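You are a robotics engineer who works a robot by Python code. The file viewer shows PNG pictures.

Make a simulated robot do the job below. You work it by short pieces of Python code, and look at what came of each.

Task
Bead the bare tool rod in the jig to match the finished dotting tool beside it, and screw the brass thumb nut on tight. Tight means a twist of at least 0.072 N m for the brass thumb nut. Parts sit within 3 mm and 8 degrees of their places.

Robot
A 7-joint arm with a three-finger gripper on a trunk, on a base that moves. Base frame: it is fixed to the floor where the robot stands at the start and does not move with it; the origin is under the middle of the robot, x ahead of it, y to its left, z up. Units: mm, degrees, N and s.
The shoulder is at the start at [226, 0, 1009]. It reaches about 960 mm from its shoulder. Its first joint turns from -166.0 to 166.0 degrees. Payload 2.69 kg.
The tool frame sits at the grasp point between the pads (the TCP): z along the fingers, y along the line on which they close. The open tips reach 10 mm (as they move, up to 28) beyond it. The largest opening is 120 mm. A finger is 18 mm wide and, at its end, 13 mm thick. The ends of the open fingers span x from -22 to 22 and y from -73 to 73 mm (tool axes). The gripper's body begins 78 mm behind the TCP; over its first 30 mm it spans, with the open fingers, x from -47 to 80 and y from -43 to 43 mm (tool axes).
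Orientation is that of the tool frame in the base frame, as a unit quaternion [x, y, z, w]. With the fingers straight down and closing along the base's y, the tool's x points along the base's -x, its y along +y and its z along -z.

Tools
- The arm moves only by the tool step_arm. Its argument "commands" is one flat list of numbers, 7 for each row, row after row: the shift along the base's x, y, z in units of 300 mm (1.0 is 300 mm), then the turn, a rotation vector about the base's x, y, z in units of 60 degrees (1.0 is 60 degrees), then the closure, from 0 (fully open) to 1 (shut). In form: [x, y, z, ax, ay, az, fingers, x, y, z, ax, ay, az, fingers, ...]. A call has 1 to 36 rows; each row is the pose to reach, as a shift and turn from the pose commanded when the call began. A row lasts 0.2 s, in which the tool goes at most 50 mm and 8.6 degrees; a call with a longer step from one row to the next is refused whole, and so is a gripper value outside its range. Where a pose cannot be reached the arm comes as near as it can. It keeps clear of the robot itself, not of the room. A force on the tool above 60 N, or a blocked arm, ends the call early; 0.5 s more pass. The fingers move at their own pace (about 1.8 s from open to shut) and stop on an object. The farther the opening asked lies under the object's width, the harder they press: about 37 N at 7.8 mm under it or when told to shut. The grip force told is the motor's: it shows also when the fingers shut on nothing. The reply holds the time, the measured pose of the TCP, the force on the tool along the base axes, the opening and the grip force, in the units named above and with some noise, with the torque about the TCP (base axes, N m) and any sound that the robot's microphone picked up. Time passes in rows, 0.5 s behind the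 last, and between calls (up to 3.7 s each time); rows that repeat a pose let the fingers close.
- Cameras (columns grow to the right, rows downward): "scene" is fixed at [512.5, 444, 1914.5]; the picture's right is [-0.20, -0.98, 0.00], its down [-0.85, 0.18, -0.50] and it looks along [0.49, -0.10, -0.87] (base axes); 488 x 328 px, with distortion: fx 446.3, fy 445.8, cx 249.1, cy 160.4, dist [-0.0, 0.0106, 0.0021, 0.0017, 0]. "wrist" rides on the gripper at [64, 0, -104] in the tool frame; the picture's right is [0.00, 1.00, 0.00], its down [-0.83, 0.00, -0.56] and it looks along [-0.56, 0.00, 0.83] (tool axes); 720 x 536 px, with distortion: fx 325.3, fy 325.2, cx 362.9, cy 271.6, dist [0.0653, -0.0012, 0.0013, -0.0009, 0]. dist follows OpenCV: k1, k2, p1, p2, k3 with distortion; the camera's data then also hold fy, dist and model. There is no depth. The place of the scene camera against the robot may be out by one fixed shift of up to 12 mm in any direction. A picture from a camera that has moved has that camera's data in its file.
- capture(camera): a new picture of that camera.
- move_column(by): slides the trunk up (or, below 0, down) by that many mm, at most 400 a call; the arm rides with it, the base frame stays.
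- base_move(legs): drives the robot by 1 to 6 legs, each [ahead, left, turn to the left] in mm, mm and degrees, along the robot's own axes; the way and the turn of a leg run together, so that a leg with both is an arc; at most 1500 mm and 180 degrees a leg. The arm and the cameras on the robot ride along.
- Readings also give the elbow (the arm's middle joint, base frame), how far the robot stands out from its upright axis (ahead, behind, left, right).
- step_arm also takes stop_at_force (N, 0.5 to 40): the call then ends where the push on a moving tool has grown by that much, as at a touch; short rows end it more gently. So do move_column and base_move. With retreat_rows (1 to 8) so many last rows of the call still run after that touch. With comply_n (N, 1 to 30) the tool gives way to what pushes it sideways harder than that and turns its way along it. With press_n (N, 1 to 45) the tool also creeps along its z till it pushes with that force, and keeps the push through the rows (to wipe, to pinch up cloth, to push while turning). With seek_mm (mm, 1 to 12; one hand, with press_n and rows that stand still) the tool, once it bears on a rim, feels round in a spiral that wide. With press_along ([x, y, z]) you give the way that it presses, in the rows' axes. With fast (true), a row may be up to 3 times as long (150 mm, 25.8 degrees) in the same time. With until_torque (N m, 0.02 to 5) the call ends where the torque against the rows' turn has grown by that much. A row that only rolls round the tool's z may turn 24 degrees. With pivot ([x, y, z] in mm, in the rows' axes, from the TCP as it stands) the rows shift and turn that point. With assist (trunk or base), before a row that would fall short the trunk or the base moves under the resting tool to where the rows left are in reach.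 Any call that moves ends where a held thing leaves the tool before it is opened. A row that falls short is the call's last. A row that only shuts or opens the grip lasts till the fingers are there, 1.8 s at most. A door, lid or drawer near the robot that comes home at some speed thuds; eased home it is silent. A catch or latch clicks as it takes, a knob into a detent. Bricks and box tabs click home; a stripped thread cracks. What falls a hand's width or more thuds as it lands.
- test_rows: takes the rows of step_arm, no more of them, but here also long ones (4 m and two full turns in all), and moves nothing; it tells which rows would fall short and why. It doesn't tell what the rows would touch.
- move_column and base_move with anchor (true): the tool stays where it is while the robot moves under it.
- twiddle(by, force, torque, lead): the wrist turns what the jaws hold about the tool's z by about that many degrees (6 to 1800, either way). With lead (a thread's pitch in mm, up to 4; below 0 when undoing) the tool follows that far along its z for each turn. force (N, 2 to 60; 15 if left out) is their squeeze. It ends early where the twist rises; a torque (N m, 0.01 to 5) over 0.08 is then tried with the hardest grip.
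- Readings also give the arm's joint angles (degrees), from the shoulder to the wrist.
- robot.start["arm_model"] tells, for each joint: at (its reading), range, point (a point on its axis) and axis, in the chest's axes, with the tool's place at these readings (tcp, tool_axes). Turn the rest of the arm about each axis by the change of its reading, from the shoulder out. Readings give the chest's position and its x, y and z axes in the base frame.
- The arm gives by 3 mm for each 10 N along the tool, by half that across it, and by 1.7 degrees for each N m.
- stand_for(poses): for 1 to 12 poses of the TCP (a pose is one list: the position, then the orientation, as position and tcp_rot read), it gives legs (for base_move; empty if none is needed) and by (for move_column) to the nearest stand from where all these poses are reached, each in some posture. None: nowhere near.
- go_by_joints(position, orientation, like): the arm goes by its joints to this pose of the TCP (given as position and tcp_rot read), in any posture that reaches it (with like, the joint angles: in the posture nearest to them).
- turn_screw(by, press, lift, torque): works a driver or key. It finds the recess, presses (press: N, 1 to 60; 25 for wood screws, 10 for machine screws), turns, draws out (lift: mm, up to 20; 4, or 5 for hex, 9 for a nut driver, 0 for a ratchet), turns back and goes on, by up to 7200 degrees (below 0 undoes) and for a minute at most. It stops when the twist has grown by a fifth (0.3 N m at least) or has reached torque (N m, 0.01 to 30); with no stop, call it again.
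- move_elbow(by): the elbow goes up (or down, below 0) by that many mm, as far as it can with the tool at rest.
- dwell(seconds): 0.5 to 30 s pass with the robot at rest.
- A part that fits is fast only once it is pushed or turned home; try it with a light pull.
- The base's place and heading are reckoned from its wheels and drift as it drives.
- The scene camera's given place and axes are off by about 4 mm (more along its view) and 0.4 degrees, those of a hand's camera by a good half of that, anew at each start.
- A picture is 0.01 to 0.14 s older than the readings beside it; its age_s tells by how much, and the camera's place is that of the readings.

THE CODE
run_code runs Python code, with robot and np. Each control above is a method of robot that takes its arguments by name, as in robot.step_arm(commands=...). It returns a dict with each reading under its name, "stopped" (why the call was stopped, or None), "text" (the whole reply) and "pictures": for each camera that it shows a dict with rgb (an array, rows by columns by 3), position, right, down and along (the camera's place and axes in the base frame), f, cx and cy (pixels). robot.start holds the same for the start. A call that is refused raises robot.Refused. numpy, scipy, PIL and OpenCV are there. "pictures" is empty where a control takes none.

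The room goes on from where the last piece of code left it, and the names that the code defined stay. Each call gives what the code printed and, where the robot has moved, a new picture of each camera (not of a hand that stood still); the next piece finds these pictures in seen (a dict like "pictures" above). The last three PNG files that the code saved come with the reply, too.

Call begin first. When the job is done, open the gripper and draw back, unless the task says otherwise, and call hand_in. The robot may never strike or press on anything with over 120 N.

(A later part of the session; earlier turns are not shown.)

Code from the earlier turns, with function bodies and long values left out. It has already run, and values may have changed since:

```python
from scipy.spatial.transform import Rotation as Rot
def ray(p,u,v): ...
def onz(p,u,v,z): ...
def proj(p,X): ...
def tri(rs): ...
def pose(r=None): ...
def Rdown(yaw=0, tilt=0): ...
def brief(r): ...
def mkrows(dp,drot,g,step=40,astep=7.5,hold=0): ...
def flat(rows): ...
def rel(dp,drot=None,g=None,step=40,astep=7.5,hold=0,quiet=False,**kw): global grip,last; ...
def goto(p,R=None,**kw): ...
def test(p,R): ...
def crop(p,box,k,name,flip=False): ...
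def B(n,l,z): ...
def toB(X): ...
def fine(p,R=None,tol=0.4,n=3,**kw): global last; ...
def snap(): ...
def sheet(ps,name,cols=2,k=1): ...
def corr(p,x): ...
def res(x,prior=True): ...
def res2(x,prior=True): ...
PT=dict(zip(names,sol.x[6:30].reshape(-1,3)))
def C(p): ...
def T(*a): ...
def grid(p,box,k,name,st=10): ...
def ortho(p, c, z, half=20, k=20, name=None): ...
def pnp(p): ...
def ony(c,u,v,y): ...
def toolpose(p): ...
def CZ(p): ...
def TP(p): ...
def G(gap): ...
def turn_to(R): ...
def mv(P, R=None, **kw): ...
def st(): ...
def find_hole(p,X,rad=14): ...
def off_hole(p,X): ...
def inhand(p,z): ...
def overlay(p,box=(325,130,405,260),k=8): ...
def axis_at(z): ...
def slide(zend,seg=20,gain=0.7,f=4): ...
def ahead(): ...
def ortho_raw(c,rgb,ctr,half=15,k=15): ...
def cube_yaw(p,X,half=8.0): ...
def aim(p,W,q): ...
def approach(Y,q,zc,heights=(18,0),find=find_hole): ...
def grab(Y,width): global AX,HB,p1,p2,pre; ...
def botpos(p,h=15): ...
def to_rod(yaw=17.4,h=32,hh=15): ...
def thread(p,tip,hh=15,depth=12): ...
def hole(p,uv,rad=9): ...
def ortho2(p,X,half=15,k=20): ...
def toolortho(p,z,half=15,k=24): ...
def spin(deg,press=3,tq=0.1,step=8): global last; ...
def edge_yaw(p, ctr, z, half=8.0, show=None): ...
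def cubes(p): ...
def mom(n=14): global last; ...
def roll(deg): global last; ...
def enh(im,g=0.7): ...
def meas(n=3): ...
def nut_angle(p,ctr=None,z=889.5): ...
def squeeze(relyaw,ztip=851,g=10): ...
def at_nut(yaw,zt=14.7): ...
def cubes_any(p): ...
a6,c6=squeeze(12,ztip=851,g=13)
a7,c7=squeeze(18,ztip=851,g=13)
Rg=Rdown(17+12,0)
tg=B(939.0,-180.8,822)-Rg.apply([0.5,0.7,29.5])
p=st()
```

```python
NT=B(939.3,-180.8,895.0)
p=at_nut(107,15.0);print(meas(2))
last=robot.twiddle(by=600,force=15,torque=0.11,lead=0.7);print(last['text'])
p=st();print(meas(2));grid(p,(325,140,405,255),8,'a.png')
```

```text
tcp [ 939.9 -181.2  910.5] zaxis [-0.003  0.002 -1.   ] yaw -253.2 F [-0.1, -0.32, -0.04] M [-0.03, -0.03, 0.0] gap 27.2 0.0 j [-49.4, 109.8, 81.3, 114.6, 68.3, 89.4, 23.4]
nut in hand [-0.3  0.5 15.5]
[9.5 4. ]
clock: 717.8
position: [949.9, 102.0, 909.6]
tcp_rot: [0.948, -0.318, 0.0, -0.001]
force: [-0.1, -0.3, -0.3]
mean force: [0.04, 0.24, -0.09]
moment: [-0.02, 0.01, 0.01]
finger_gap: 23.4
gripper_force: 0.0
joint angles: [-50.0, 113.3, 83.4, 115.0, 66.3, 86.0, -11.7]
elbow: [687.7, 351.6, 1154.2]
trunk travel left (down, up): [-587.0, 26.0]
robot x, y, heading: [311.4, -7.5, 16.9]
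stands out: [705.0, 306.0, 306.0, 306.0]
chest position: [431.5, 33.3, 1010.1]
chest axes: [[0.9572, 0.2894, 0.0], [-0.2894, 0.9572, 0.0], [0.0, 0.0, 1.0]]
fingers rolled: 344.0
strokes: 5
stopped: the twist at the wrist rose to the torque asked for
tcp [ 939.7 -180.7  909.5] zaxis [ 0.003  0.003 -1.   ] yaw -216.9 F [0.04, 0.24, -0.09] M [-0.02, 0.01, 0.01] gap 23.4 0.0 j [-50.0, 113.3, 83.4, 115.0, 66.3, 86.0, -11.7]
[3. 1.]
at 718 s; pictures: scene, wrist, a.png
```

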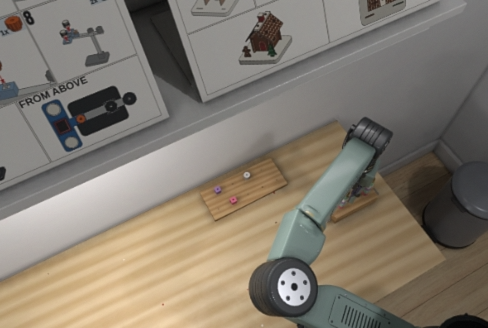

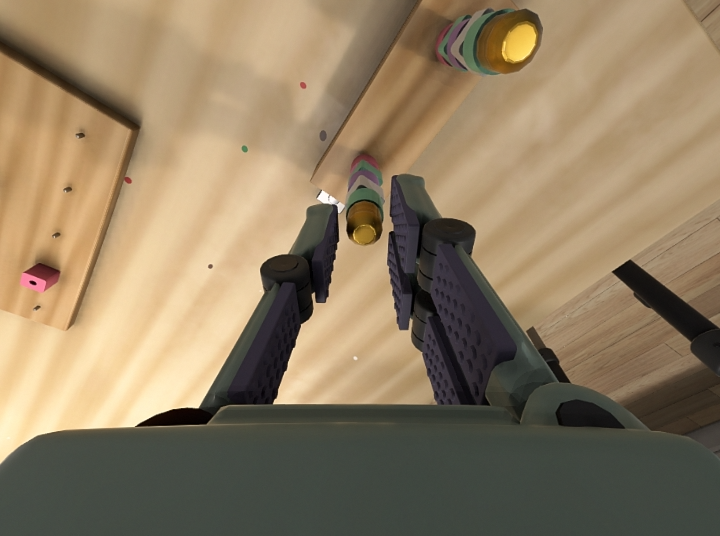

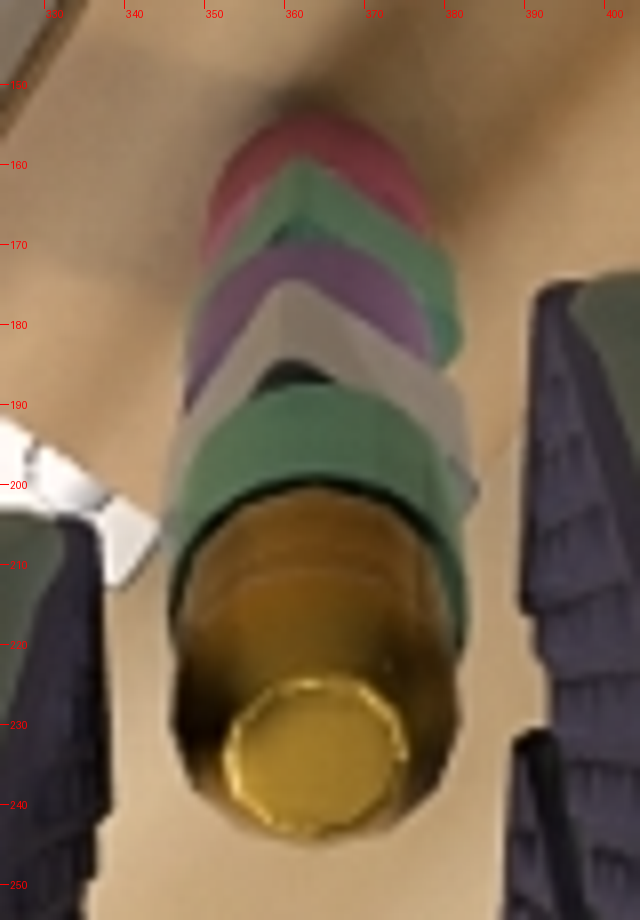

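```python
NT=B(939.3,-180.8,894.3)
rel([0,0,0],g=G(27),hold=2,quiet=True)
p=at_nut(24);print(meas(3))
rel([0,0,0],g=1.0,hold=3,quiet=True)
print('zero',mom(10));pa=st();print(meas(2))
r=rel([0,0,0],Rot.from_euler('z',-20,degrees=True),astep=1.25,until_torque=0.11,quiet=True);print(r['text'])
pb=st();print(meas(3));print(mom(6))
sheet([enh(np.array(grid(v,(340,155,390,250),9,None))) for v in (pa,pb)],'a.png',2)
```

```text
tcp [ 939.6 -181.   908.9] zaxis [ 0.     0.001 -1.   ] yaw 23.8 F [-0.01, -0.14, -0.43] M [0.06, -0.01, 0.02] gap 27.2 0.0 j [-47.3, 99.8, 75.4, 114.9, 74.9, 98.9, 102.9]
nut in hand [ 0.3  0.2 14.6]
[ 2.  -0.5]
zero (array([ 0.005, -0.003, -0.   ]), array([0.023, 0.024, 0.016]), array([ 0.1,  0. , -0. ]))
tcp [ 939.6 -181.1  908.9] zaxis [ 0.001  0.001 -1.   ] yaw 23.8 F [0.24, -0.04, 0.04] M [0.04, 0.01, 0.0] gap 15.3 36.9 j [-47.3, 99.8, 75.5, 114.9, 74.9, 98.9, 102.9]
[2.75 0.25]
clock: 730.6
position: [951.3, 100.7, 909.6]
tcp_rot: [-0.173, 0.985, 0.001, -0.001]
force: [-0.1, -0.3, -0.2]
moment: [0.01, 0.03, 0.05]
finger_gap: 15.3
gripper_force: 36.5
joint angles: [-47.2, 99.4, 75.1, 114.9, 75.1, 99.3, 106.8]
elbow: [710.0, 364.8, 1078.3]
joints allow a turn about the tool's z of: [60.0, -280.0]
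trunk travel left (down, up): [-587.0, 26.0]
robot x, y, heading: [311.4, -7.5, 16.9]
stands out: [692.0, 306.0, 306.0, 306.0]
chest position: [431.5, 33.3, 1009.9]
chest axes: [[0.9572, 0.2895, 0.0], [-0.2895, 0.9572, 0.0], [0.0, 0.0, 1.0]]
stopped in row 5: the torque grew by the amount asked; the commanded pose is now the measured one
tcp [ 938.2 -181.1  909.9] zaxis [-0.001  0.001 -1.   ] yaw 20.0 F [-0.1, -0.3, -0.2] M [0.01, 0.03, 0.05] gap 15.3 36.5 j [-47.2, 99.4, 75.1, 114.9, 75.1, 99.3, 106.8]
[-0.5  0.5]
(array([0.005, 0.   , 0.033]), array([0.019, 0.012, 0.024]), array([ 0. , -0.1,  0. ]))
at 734 s; pictures: scene, wrist, a.png
```

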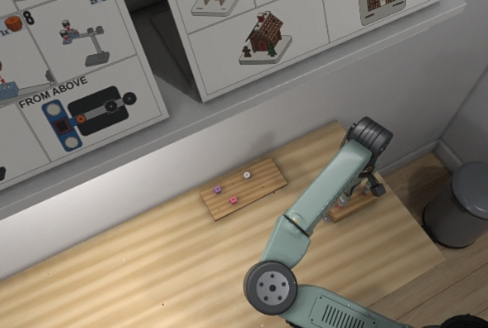

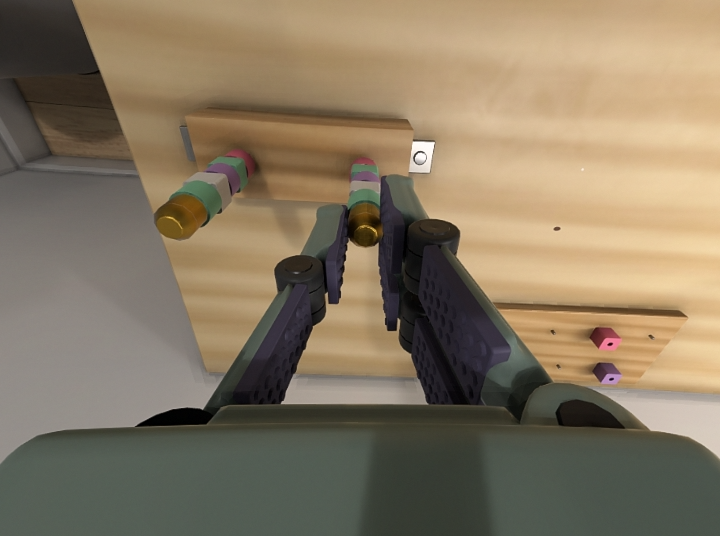

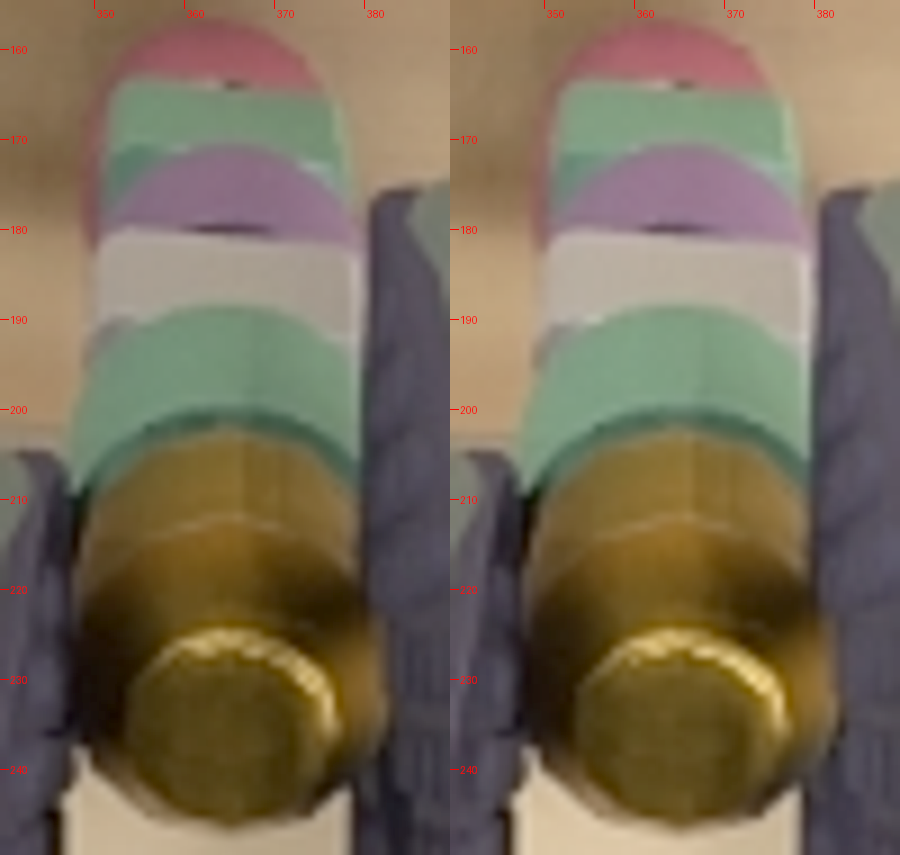

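```python
m=mom(8);base=float(m[0][2]);print('base',m)
r=rel([0,0,0],Rot.from_euler('z',-14,degrees=True),astep=1.25,until_torque=round(0.14-base,3),quiet=True);print(r['text'])
pb=st();print(meas(3));print(mom(4))
sheet([enh(np.array(grid(pb,(340,155,390,250),9,None)))],'a.png',1)
```

```text
base (array([-0.014, -0.011,  0.031]), array([0.015, 0.016, 0.025]), array([ 0.1, -0.2,  0.1]))
clock: 742.0
position: [951.3, 100.5, 909.1]
tcp_rot: [-0.054, 0.999, 0.0, 0.0]
force: [0.5, -0.2, 0.4]
moment: [-0.02, -0.03, 0.13]
finger_gap: 15.3
gripper_force: 36.8
joint angles: [-47.7, 101.4, 76.2, 114.8, 73.8, 97.5, 121.1]
elbow: [707.4, 362.0, 1088.5]
joints allow a turn about the tool's z of: [50.0, -300.0]
trunk travel left (down, up): [-587.0, 26.0]
robot x, y, heading: [311.4, -7.5, 16.9]
stands out: [693.0, 306.0, 306.0, 306.0]
chest position: [430.6, 32.1, 1008.4]
chest axes: [[0.9572, 0.2894, 0.0], [-0.2894, 0.9572, 0.0], [0.0, 0.0, 1.0]]
tcp [ 938.9 -181.8  908.9] zaxis [ 0.001 -0.    -1.   ] yaw 6.1 F [0.5, -0.2, 0.4] M [-0.02, -0.03, 0.13] gap 15.3 36.8 j [-47.7, 101.4, 76.2, 114.8, 73.8, 97.5, 121.1]
[-10.  -4.]
(array([-0.005,  0.022,  0.053]), array([0.018, 0.015, 0.019]), array([-0.2,  0. ,  0.2]))
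at 744 s; pictures: scene, wrist, a.png
```

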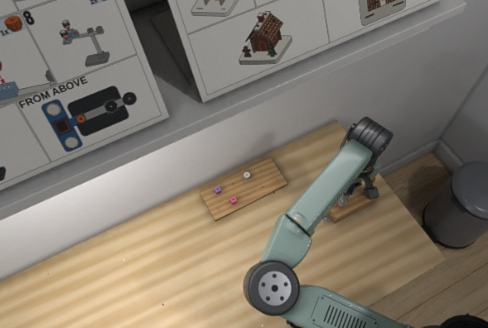

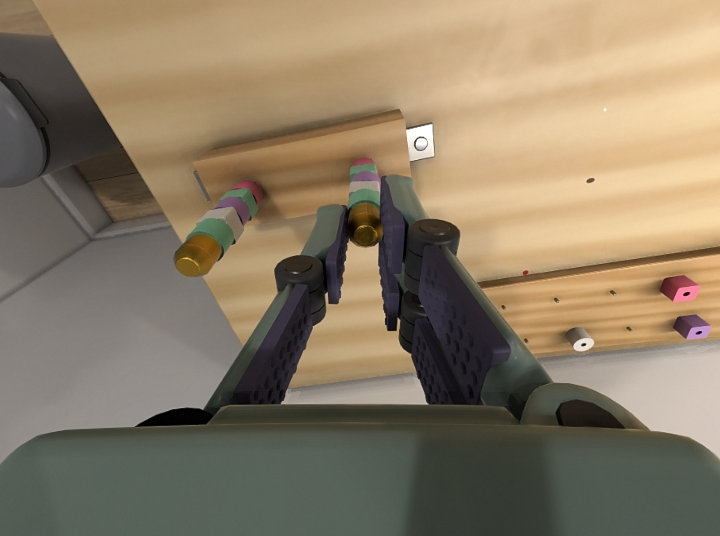

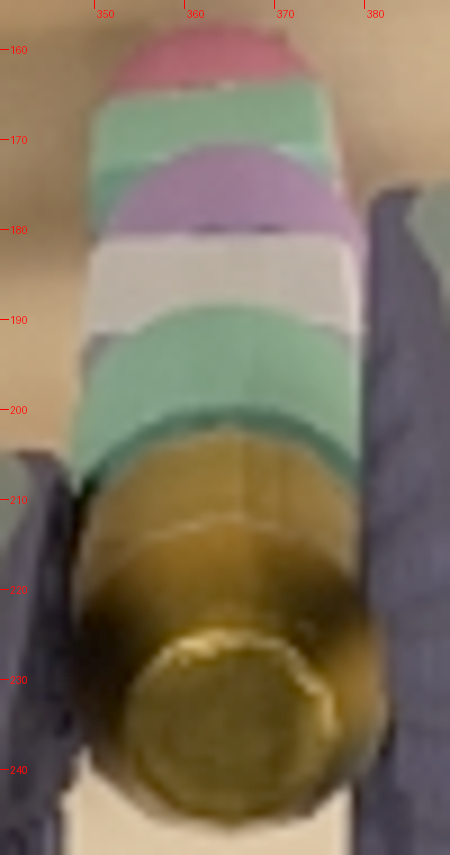

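```python
for i in range(4):
    r=rel([0,0,0],Rot.from_euler('z',1.5,degrees=True),astep=1.5,hold=1,quiet=True)
    m=mom(4);print(r['moment'][2],m[0],meas(2))
    if m[0][2]<-0.03: break
rel([0,0,0],g=G(27),hold=3,quiet=True);p=st();print('released',meas(3))
rel([0,0,45],step=10,hold=1,quiet=True)
mv(B(925,-221,945),Rdown(17.4,0),g=G(120),hold=6);top2=st()
ims=[]
for i in range(3): ims=cubes(snap())
sheet(ims,'a.png',4,0.6)
grid(top2,(260,115,470,250),7,'b.png')
```

```text
0.03 [0.023 0.005 0.002] [-8.   -1.25]
-0.01 [-0.002 -0.018 -0.015] [-6.5  0.5]
-0.02 [-0.018 -0.02   0.008] [-4.5  1.5]
0.01 [0.008 0.003 0.005] [-3.  3.]
tcp [ 939.3 -182.3  909.7] zaxis [ 0.001 -0.    -1.   ] yaw 11.8 F [-0.07, 0.16, 0.08] M [0.04, 0.01, 0.02] gap 27.3 0.2 j [-47.8, 101.9, 76.5, 114.8, 73.4, 96.9, 115.6]
released [-4.   2.5]
tcp [ 924.5 -221.3  944.5] zaxis [ 0.001  0.005 -1.   ] yaw 17.5 F [0.12, -0.17, -0.12] M [0.03, -0.01, 0.0] gap 119.5 0.0 j [-42.6, 106.4, 74.1, 113.1, 68.7, 97.9, 105.2]
mine white, green; sample white, green: [np.float64(-3.25), np.float64(2.5), np.float64(0.5), np.float64(1.25)]
mine white, green; sample white, green: [np.float64(-3.25), np.float64(2.75), np.float64(0.75), np.float64(1.25)]
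mine white, green; sample white, green: [np.float64(-3.25), np.float64(2.75), np.float64(0.75), np.float64(1.25)]
at 758 s; pictures: scene, wrist, a.png, b.png
```

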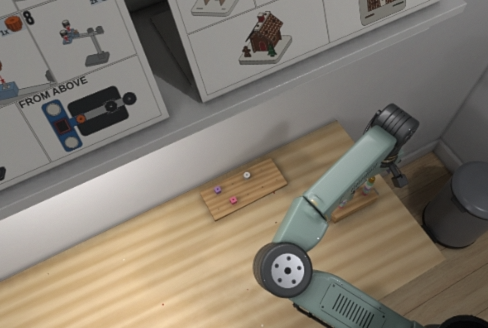

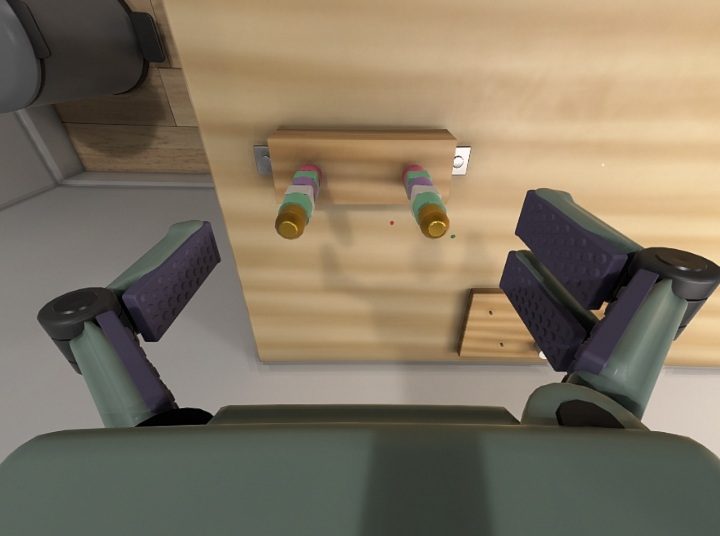

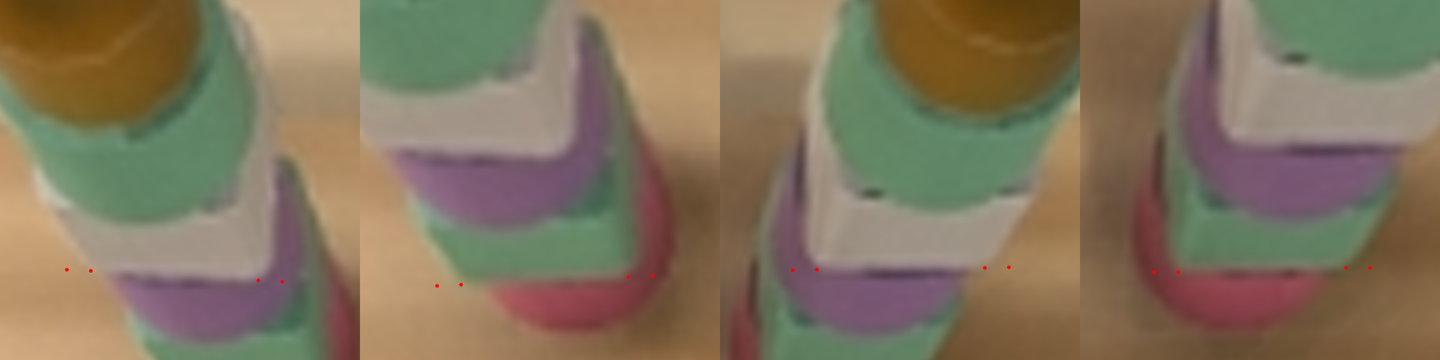

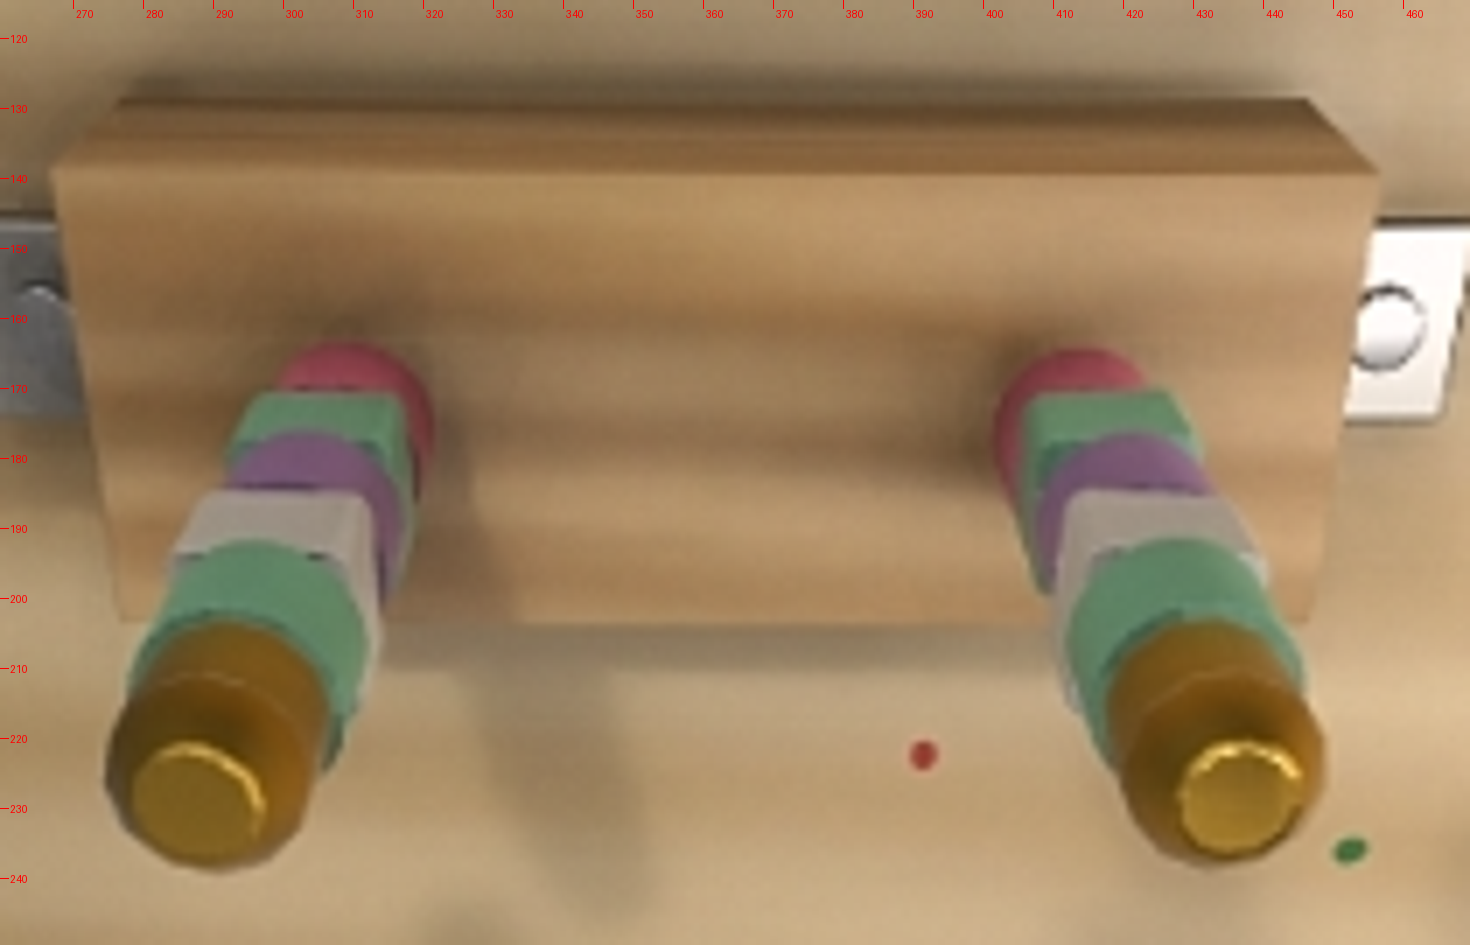

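```python
mv(B(865,-221,955),Rdown(17.4,22),hold=0)
mv(B(880,-221,895),Rdown(17.4,30),hold=4)
last=robot.dwell(seconds=10)
side2=st();crop(side2,(260,130,470,340),5,'a.png',True)
mv(B(870,-200,980),Rdown(17,15),hold=0)
mv(B(1040,20,960),Rdown(17,10),hold=4);p=st()
for n in ('pinkC','whiteR','purpC'):
    Y=find_hole(p,PT[n],9);print(n,None if Y is None else (toB(Y)-toB(PT[n])).round(1))
mv(B(850,-60,1050),Rdown(17,15),hold=4);p=st();print(last['text'])
```

```text
tcp [ 881.2 -220.5  897.2] zaxis [ 0.493  0.002 -0.87 ] yaw 17.4 F [-0.05, 0.0, 0.02] M [0.01, -0.02, 0.01] gap 119.5 0.0 j [-49.9, 108.8, 75.9, 144.1, 97.1, 86.4, 81.5]
tcp [1040.8   20.3  959.6] zaxis [ 0.168  0.003 -0.986] yaw 17.0 F [0.43, 0.37, 0.03] M [0.0, -0.01, -0.01] gap 119.5 0.0 j [-63.4, 99.4, 71.5, 98.1, 83.8, 99.2, 143.2]
pinkC [ 0.5 -0.8  0. ]
whiteR [ 0.7 -0.7  0. ]
purpC [ 0.4 -0.8  0. ]
tcp [ 849.5  -62.  1048.9] zaxis [ 0.259  0.001 -0.966] yaw 17.2 F [-0.48, -0.74, -0.02] M [0.0, -0.05, 0.0] gap 119.5 0.2 j [-78.4, 107.9, 48.3, 128.1, 62.1, 101.0, 119.6]
clock: 776.2
position: [829.9, 189.3, 1049.2]
tcp_rot: [-0.148, 0.98, 0.02, 0.129]
force: [-0.1, -0.7, -0.4]
mean force: [-0.48, -0.74, -0.02]
moment: [0.0, -0.05, 0.0]
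finger_gap: 119.5
gripper_force: 0.2
joint angles: [-78.4, 107.9, 48.3, 128.1, 62.1, 101.0, 119.6]
elbow: [521.8, 397.9, 1145.3]
joints allow a turn about the tool's z of: [60.0, -30.0]
trunk travel left (down, up): [-587.0, 26.0]
robot x, y, heading: [311.4, -7.5, 16.9]
stands out: [577.0, 306.0, 392.0, 306.0]
chest position: [430.1, 31.8, 1011.5]
chest axes: [[0.9572, 0.2894, 0.0], [-0.2894, 0.9572, 0.0], [0.0, 0.0, 1.0]]
at 776 s; pictures: scene, wrist, a.png
```

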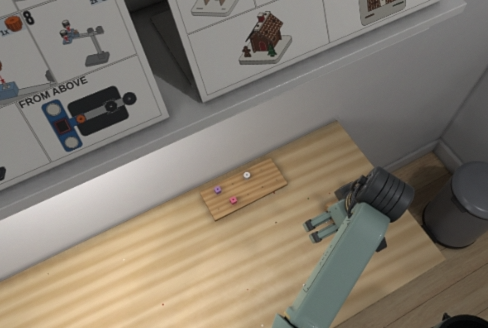

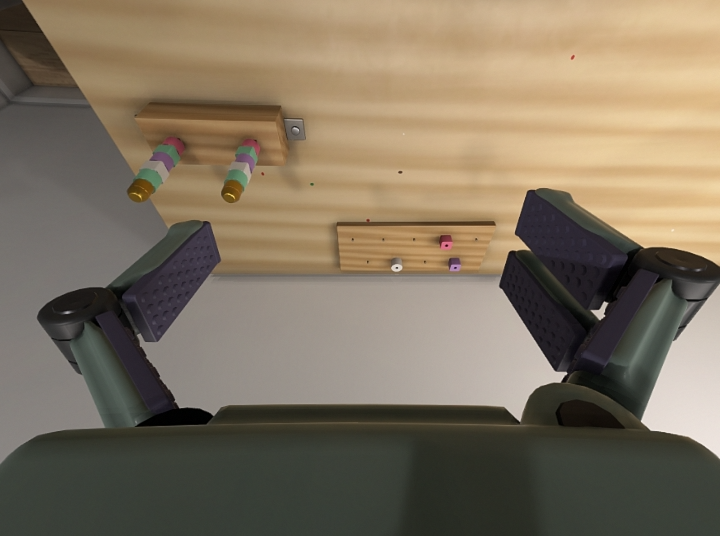

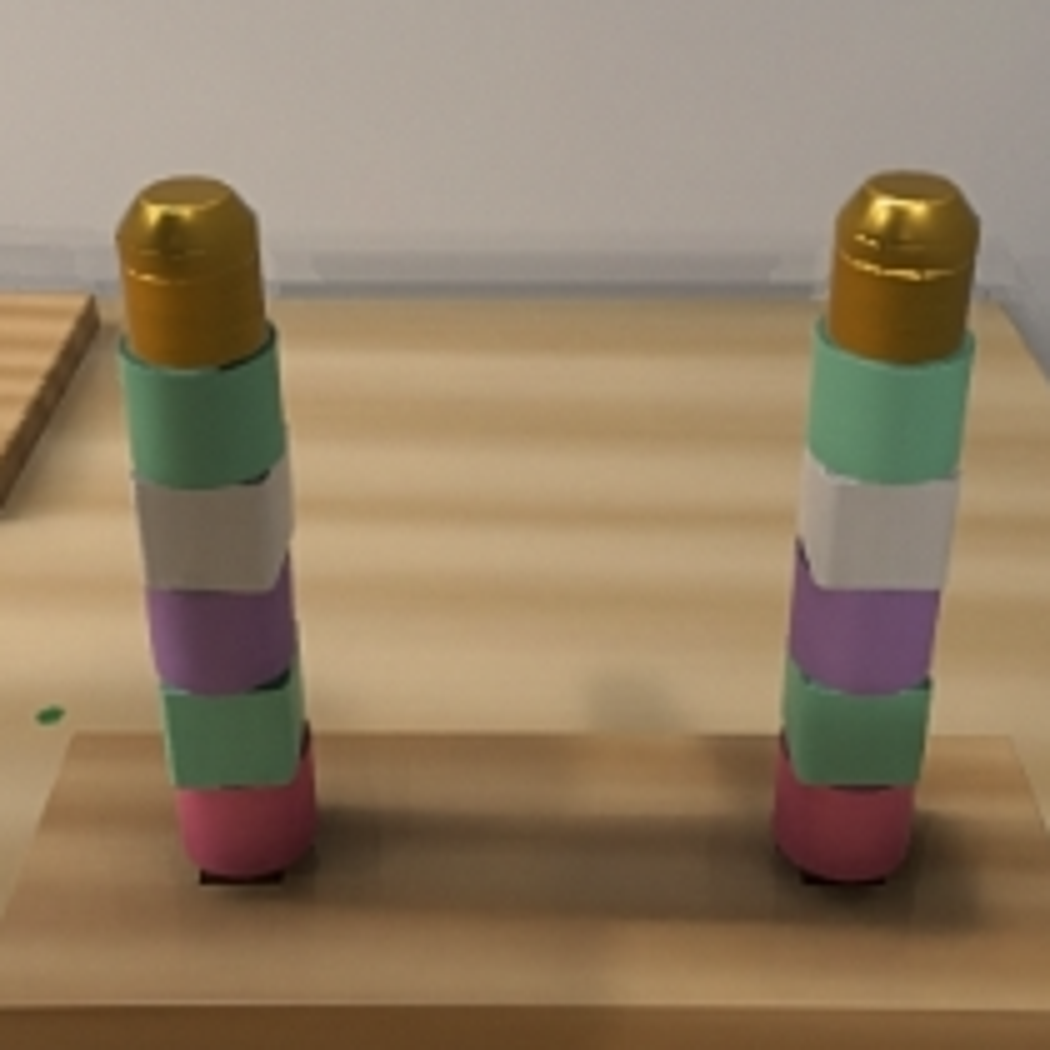

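Request:
hand_in()

```text
Handed in.
```

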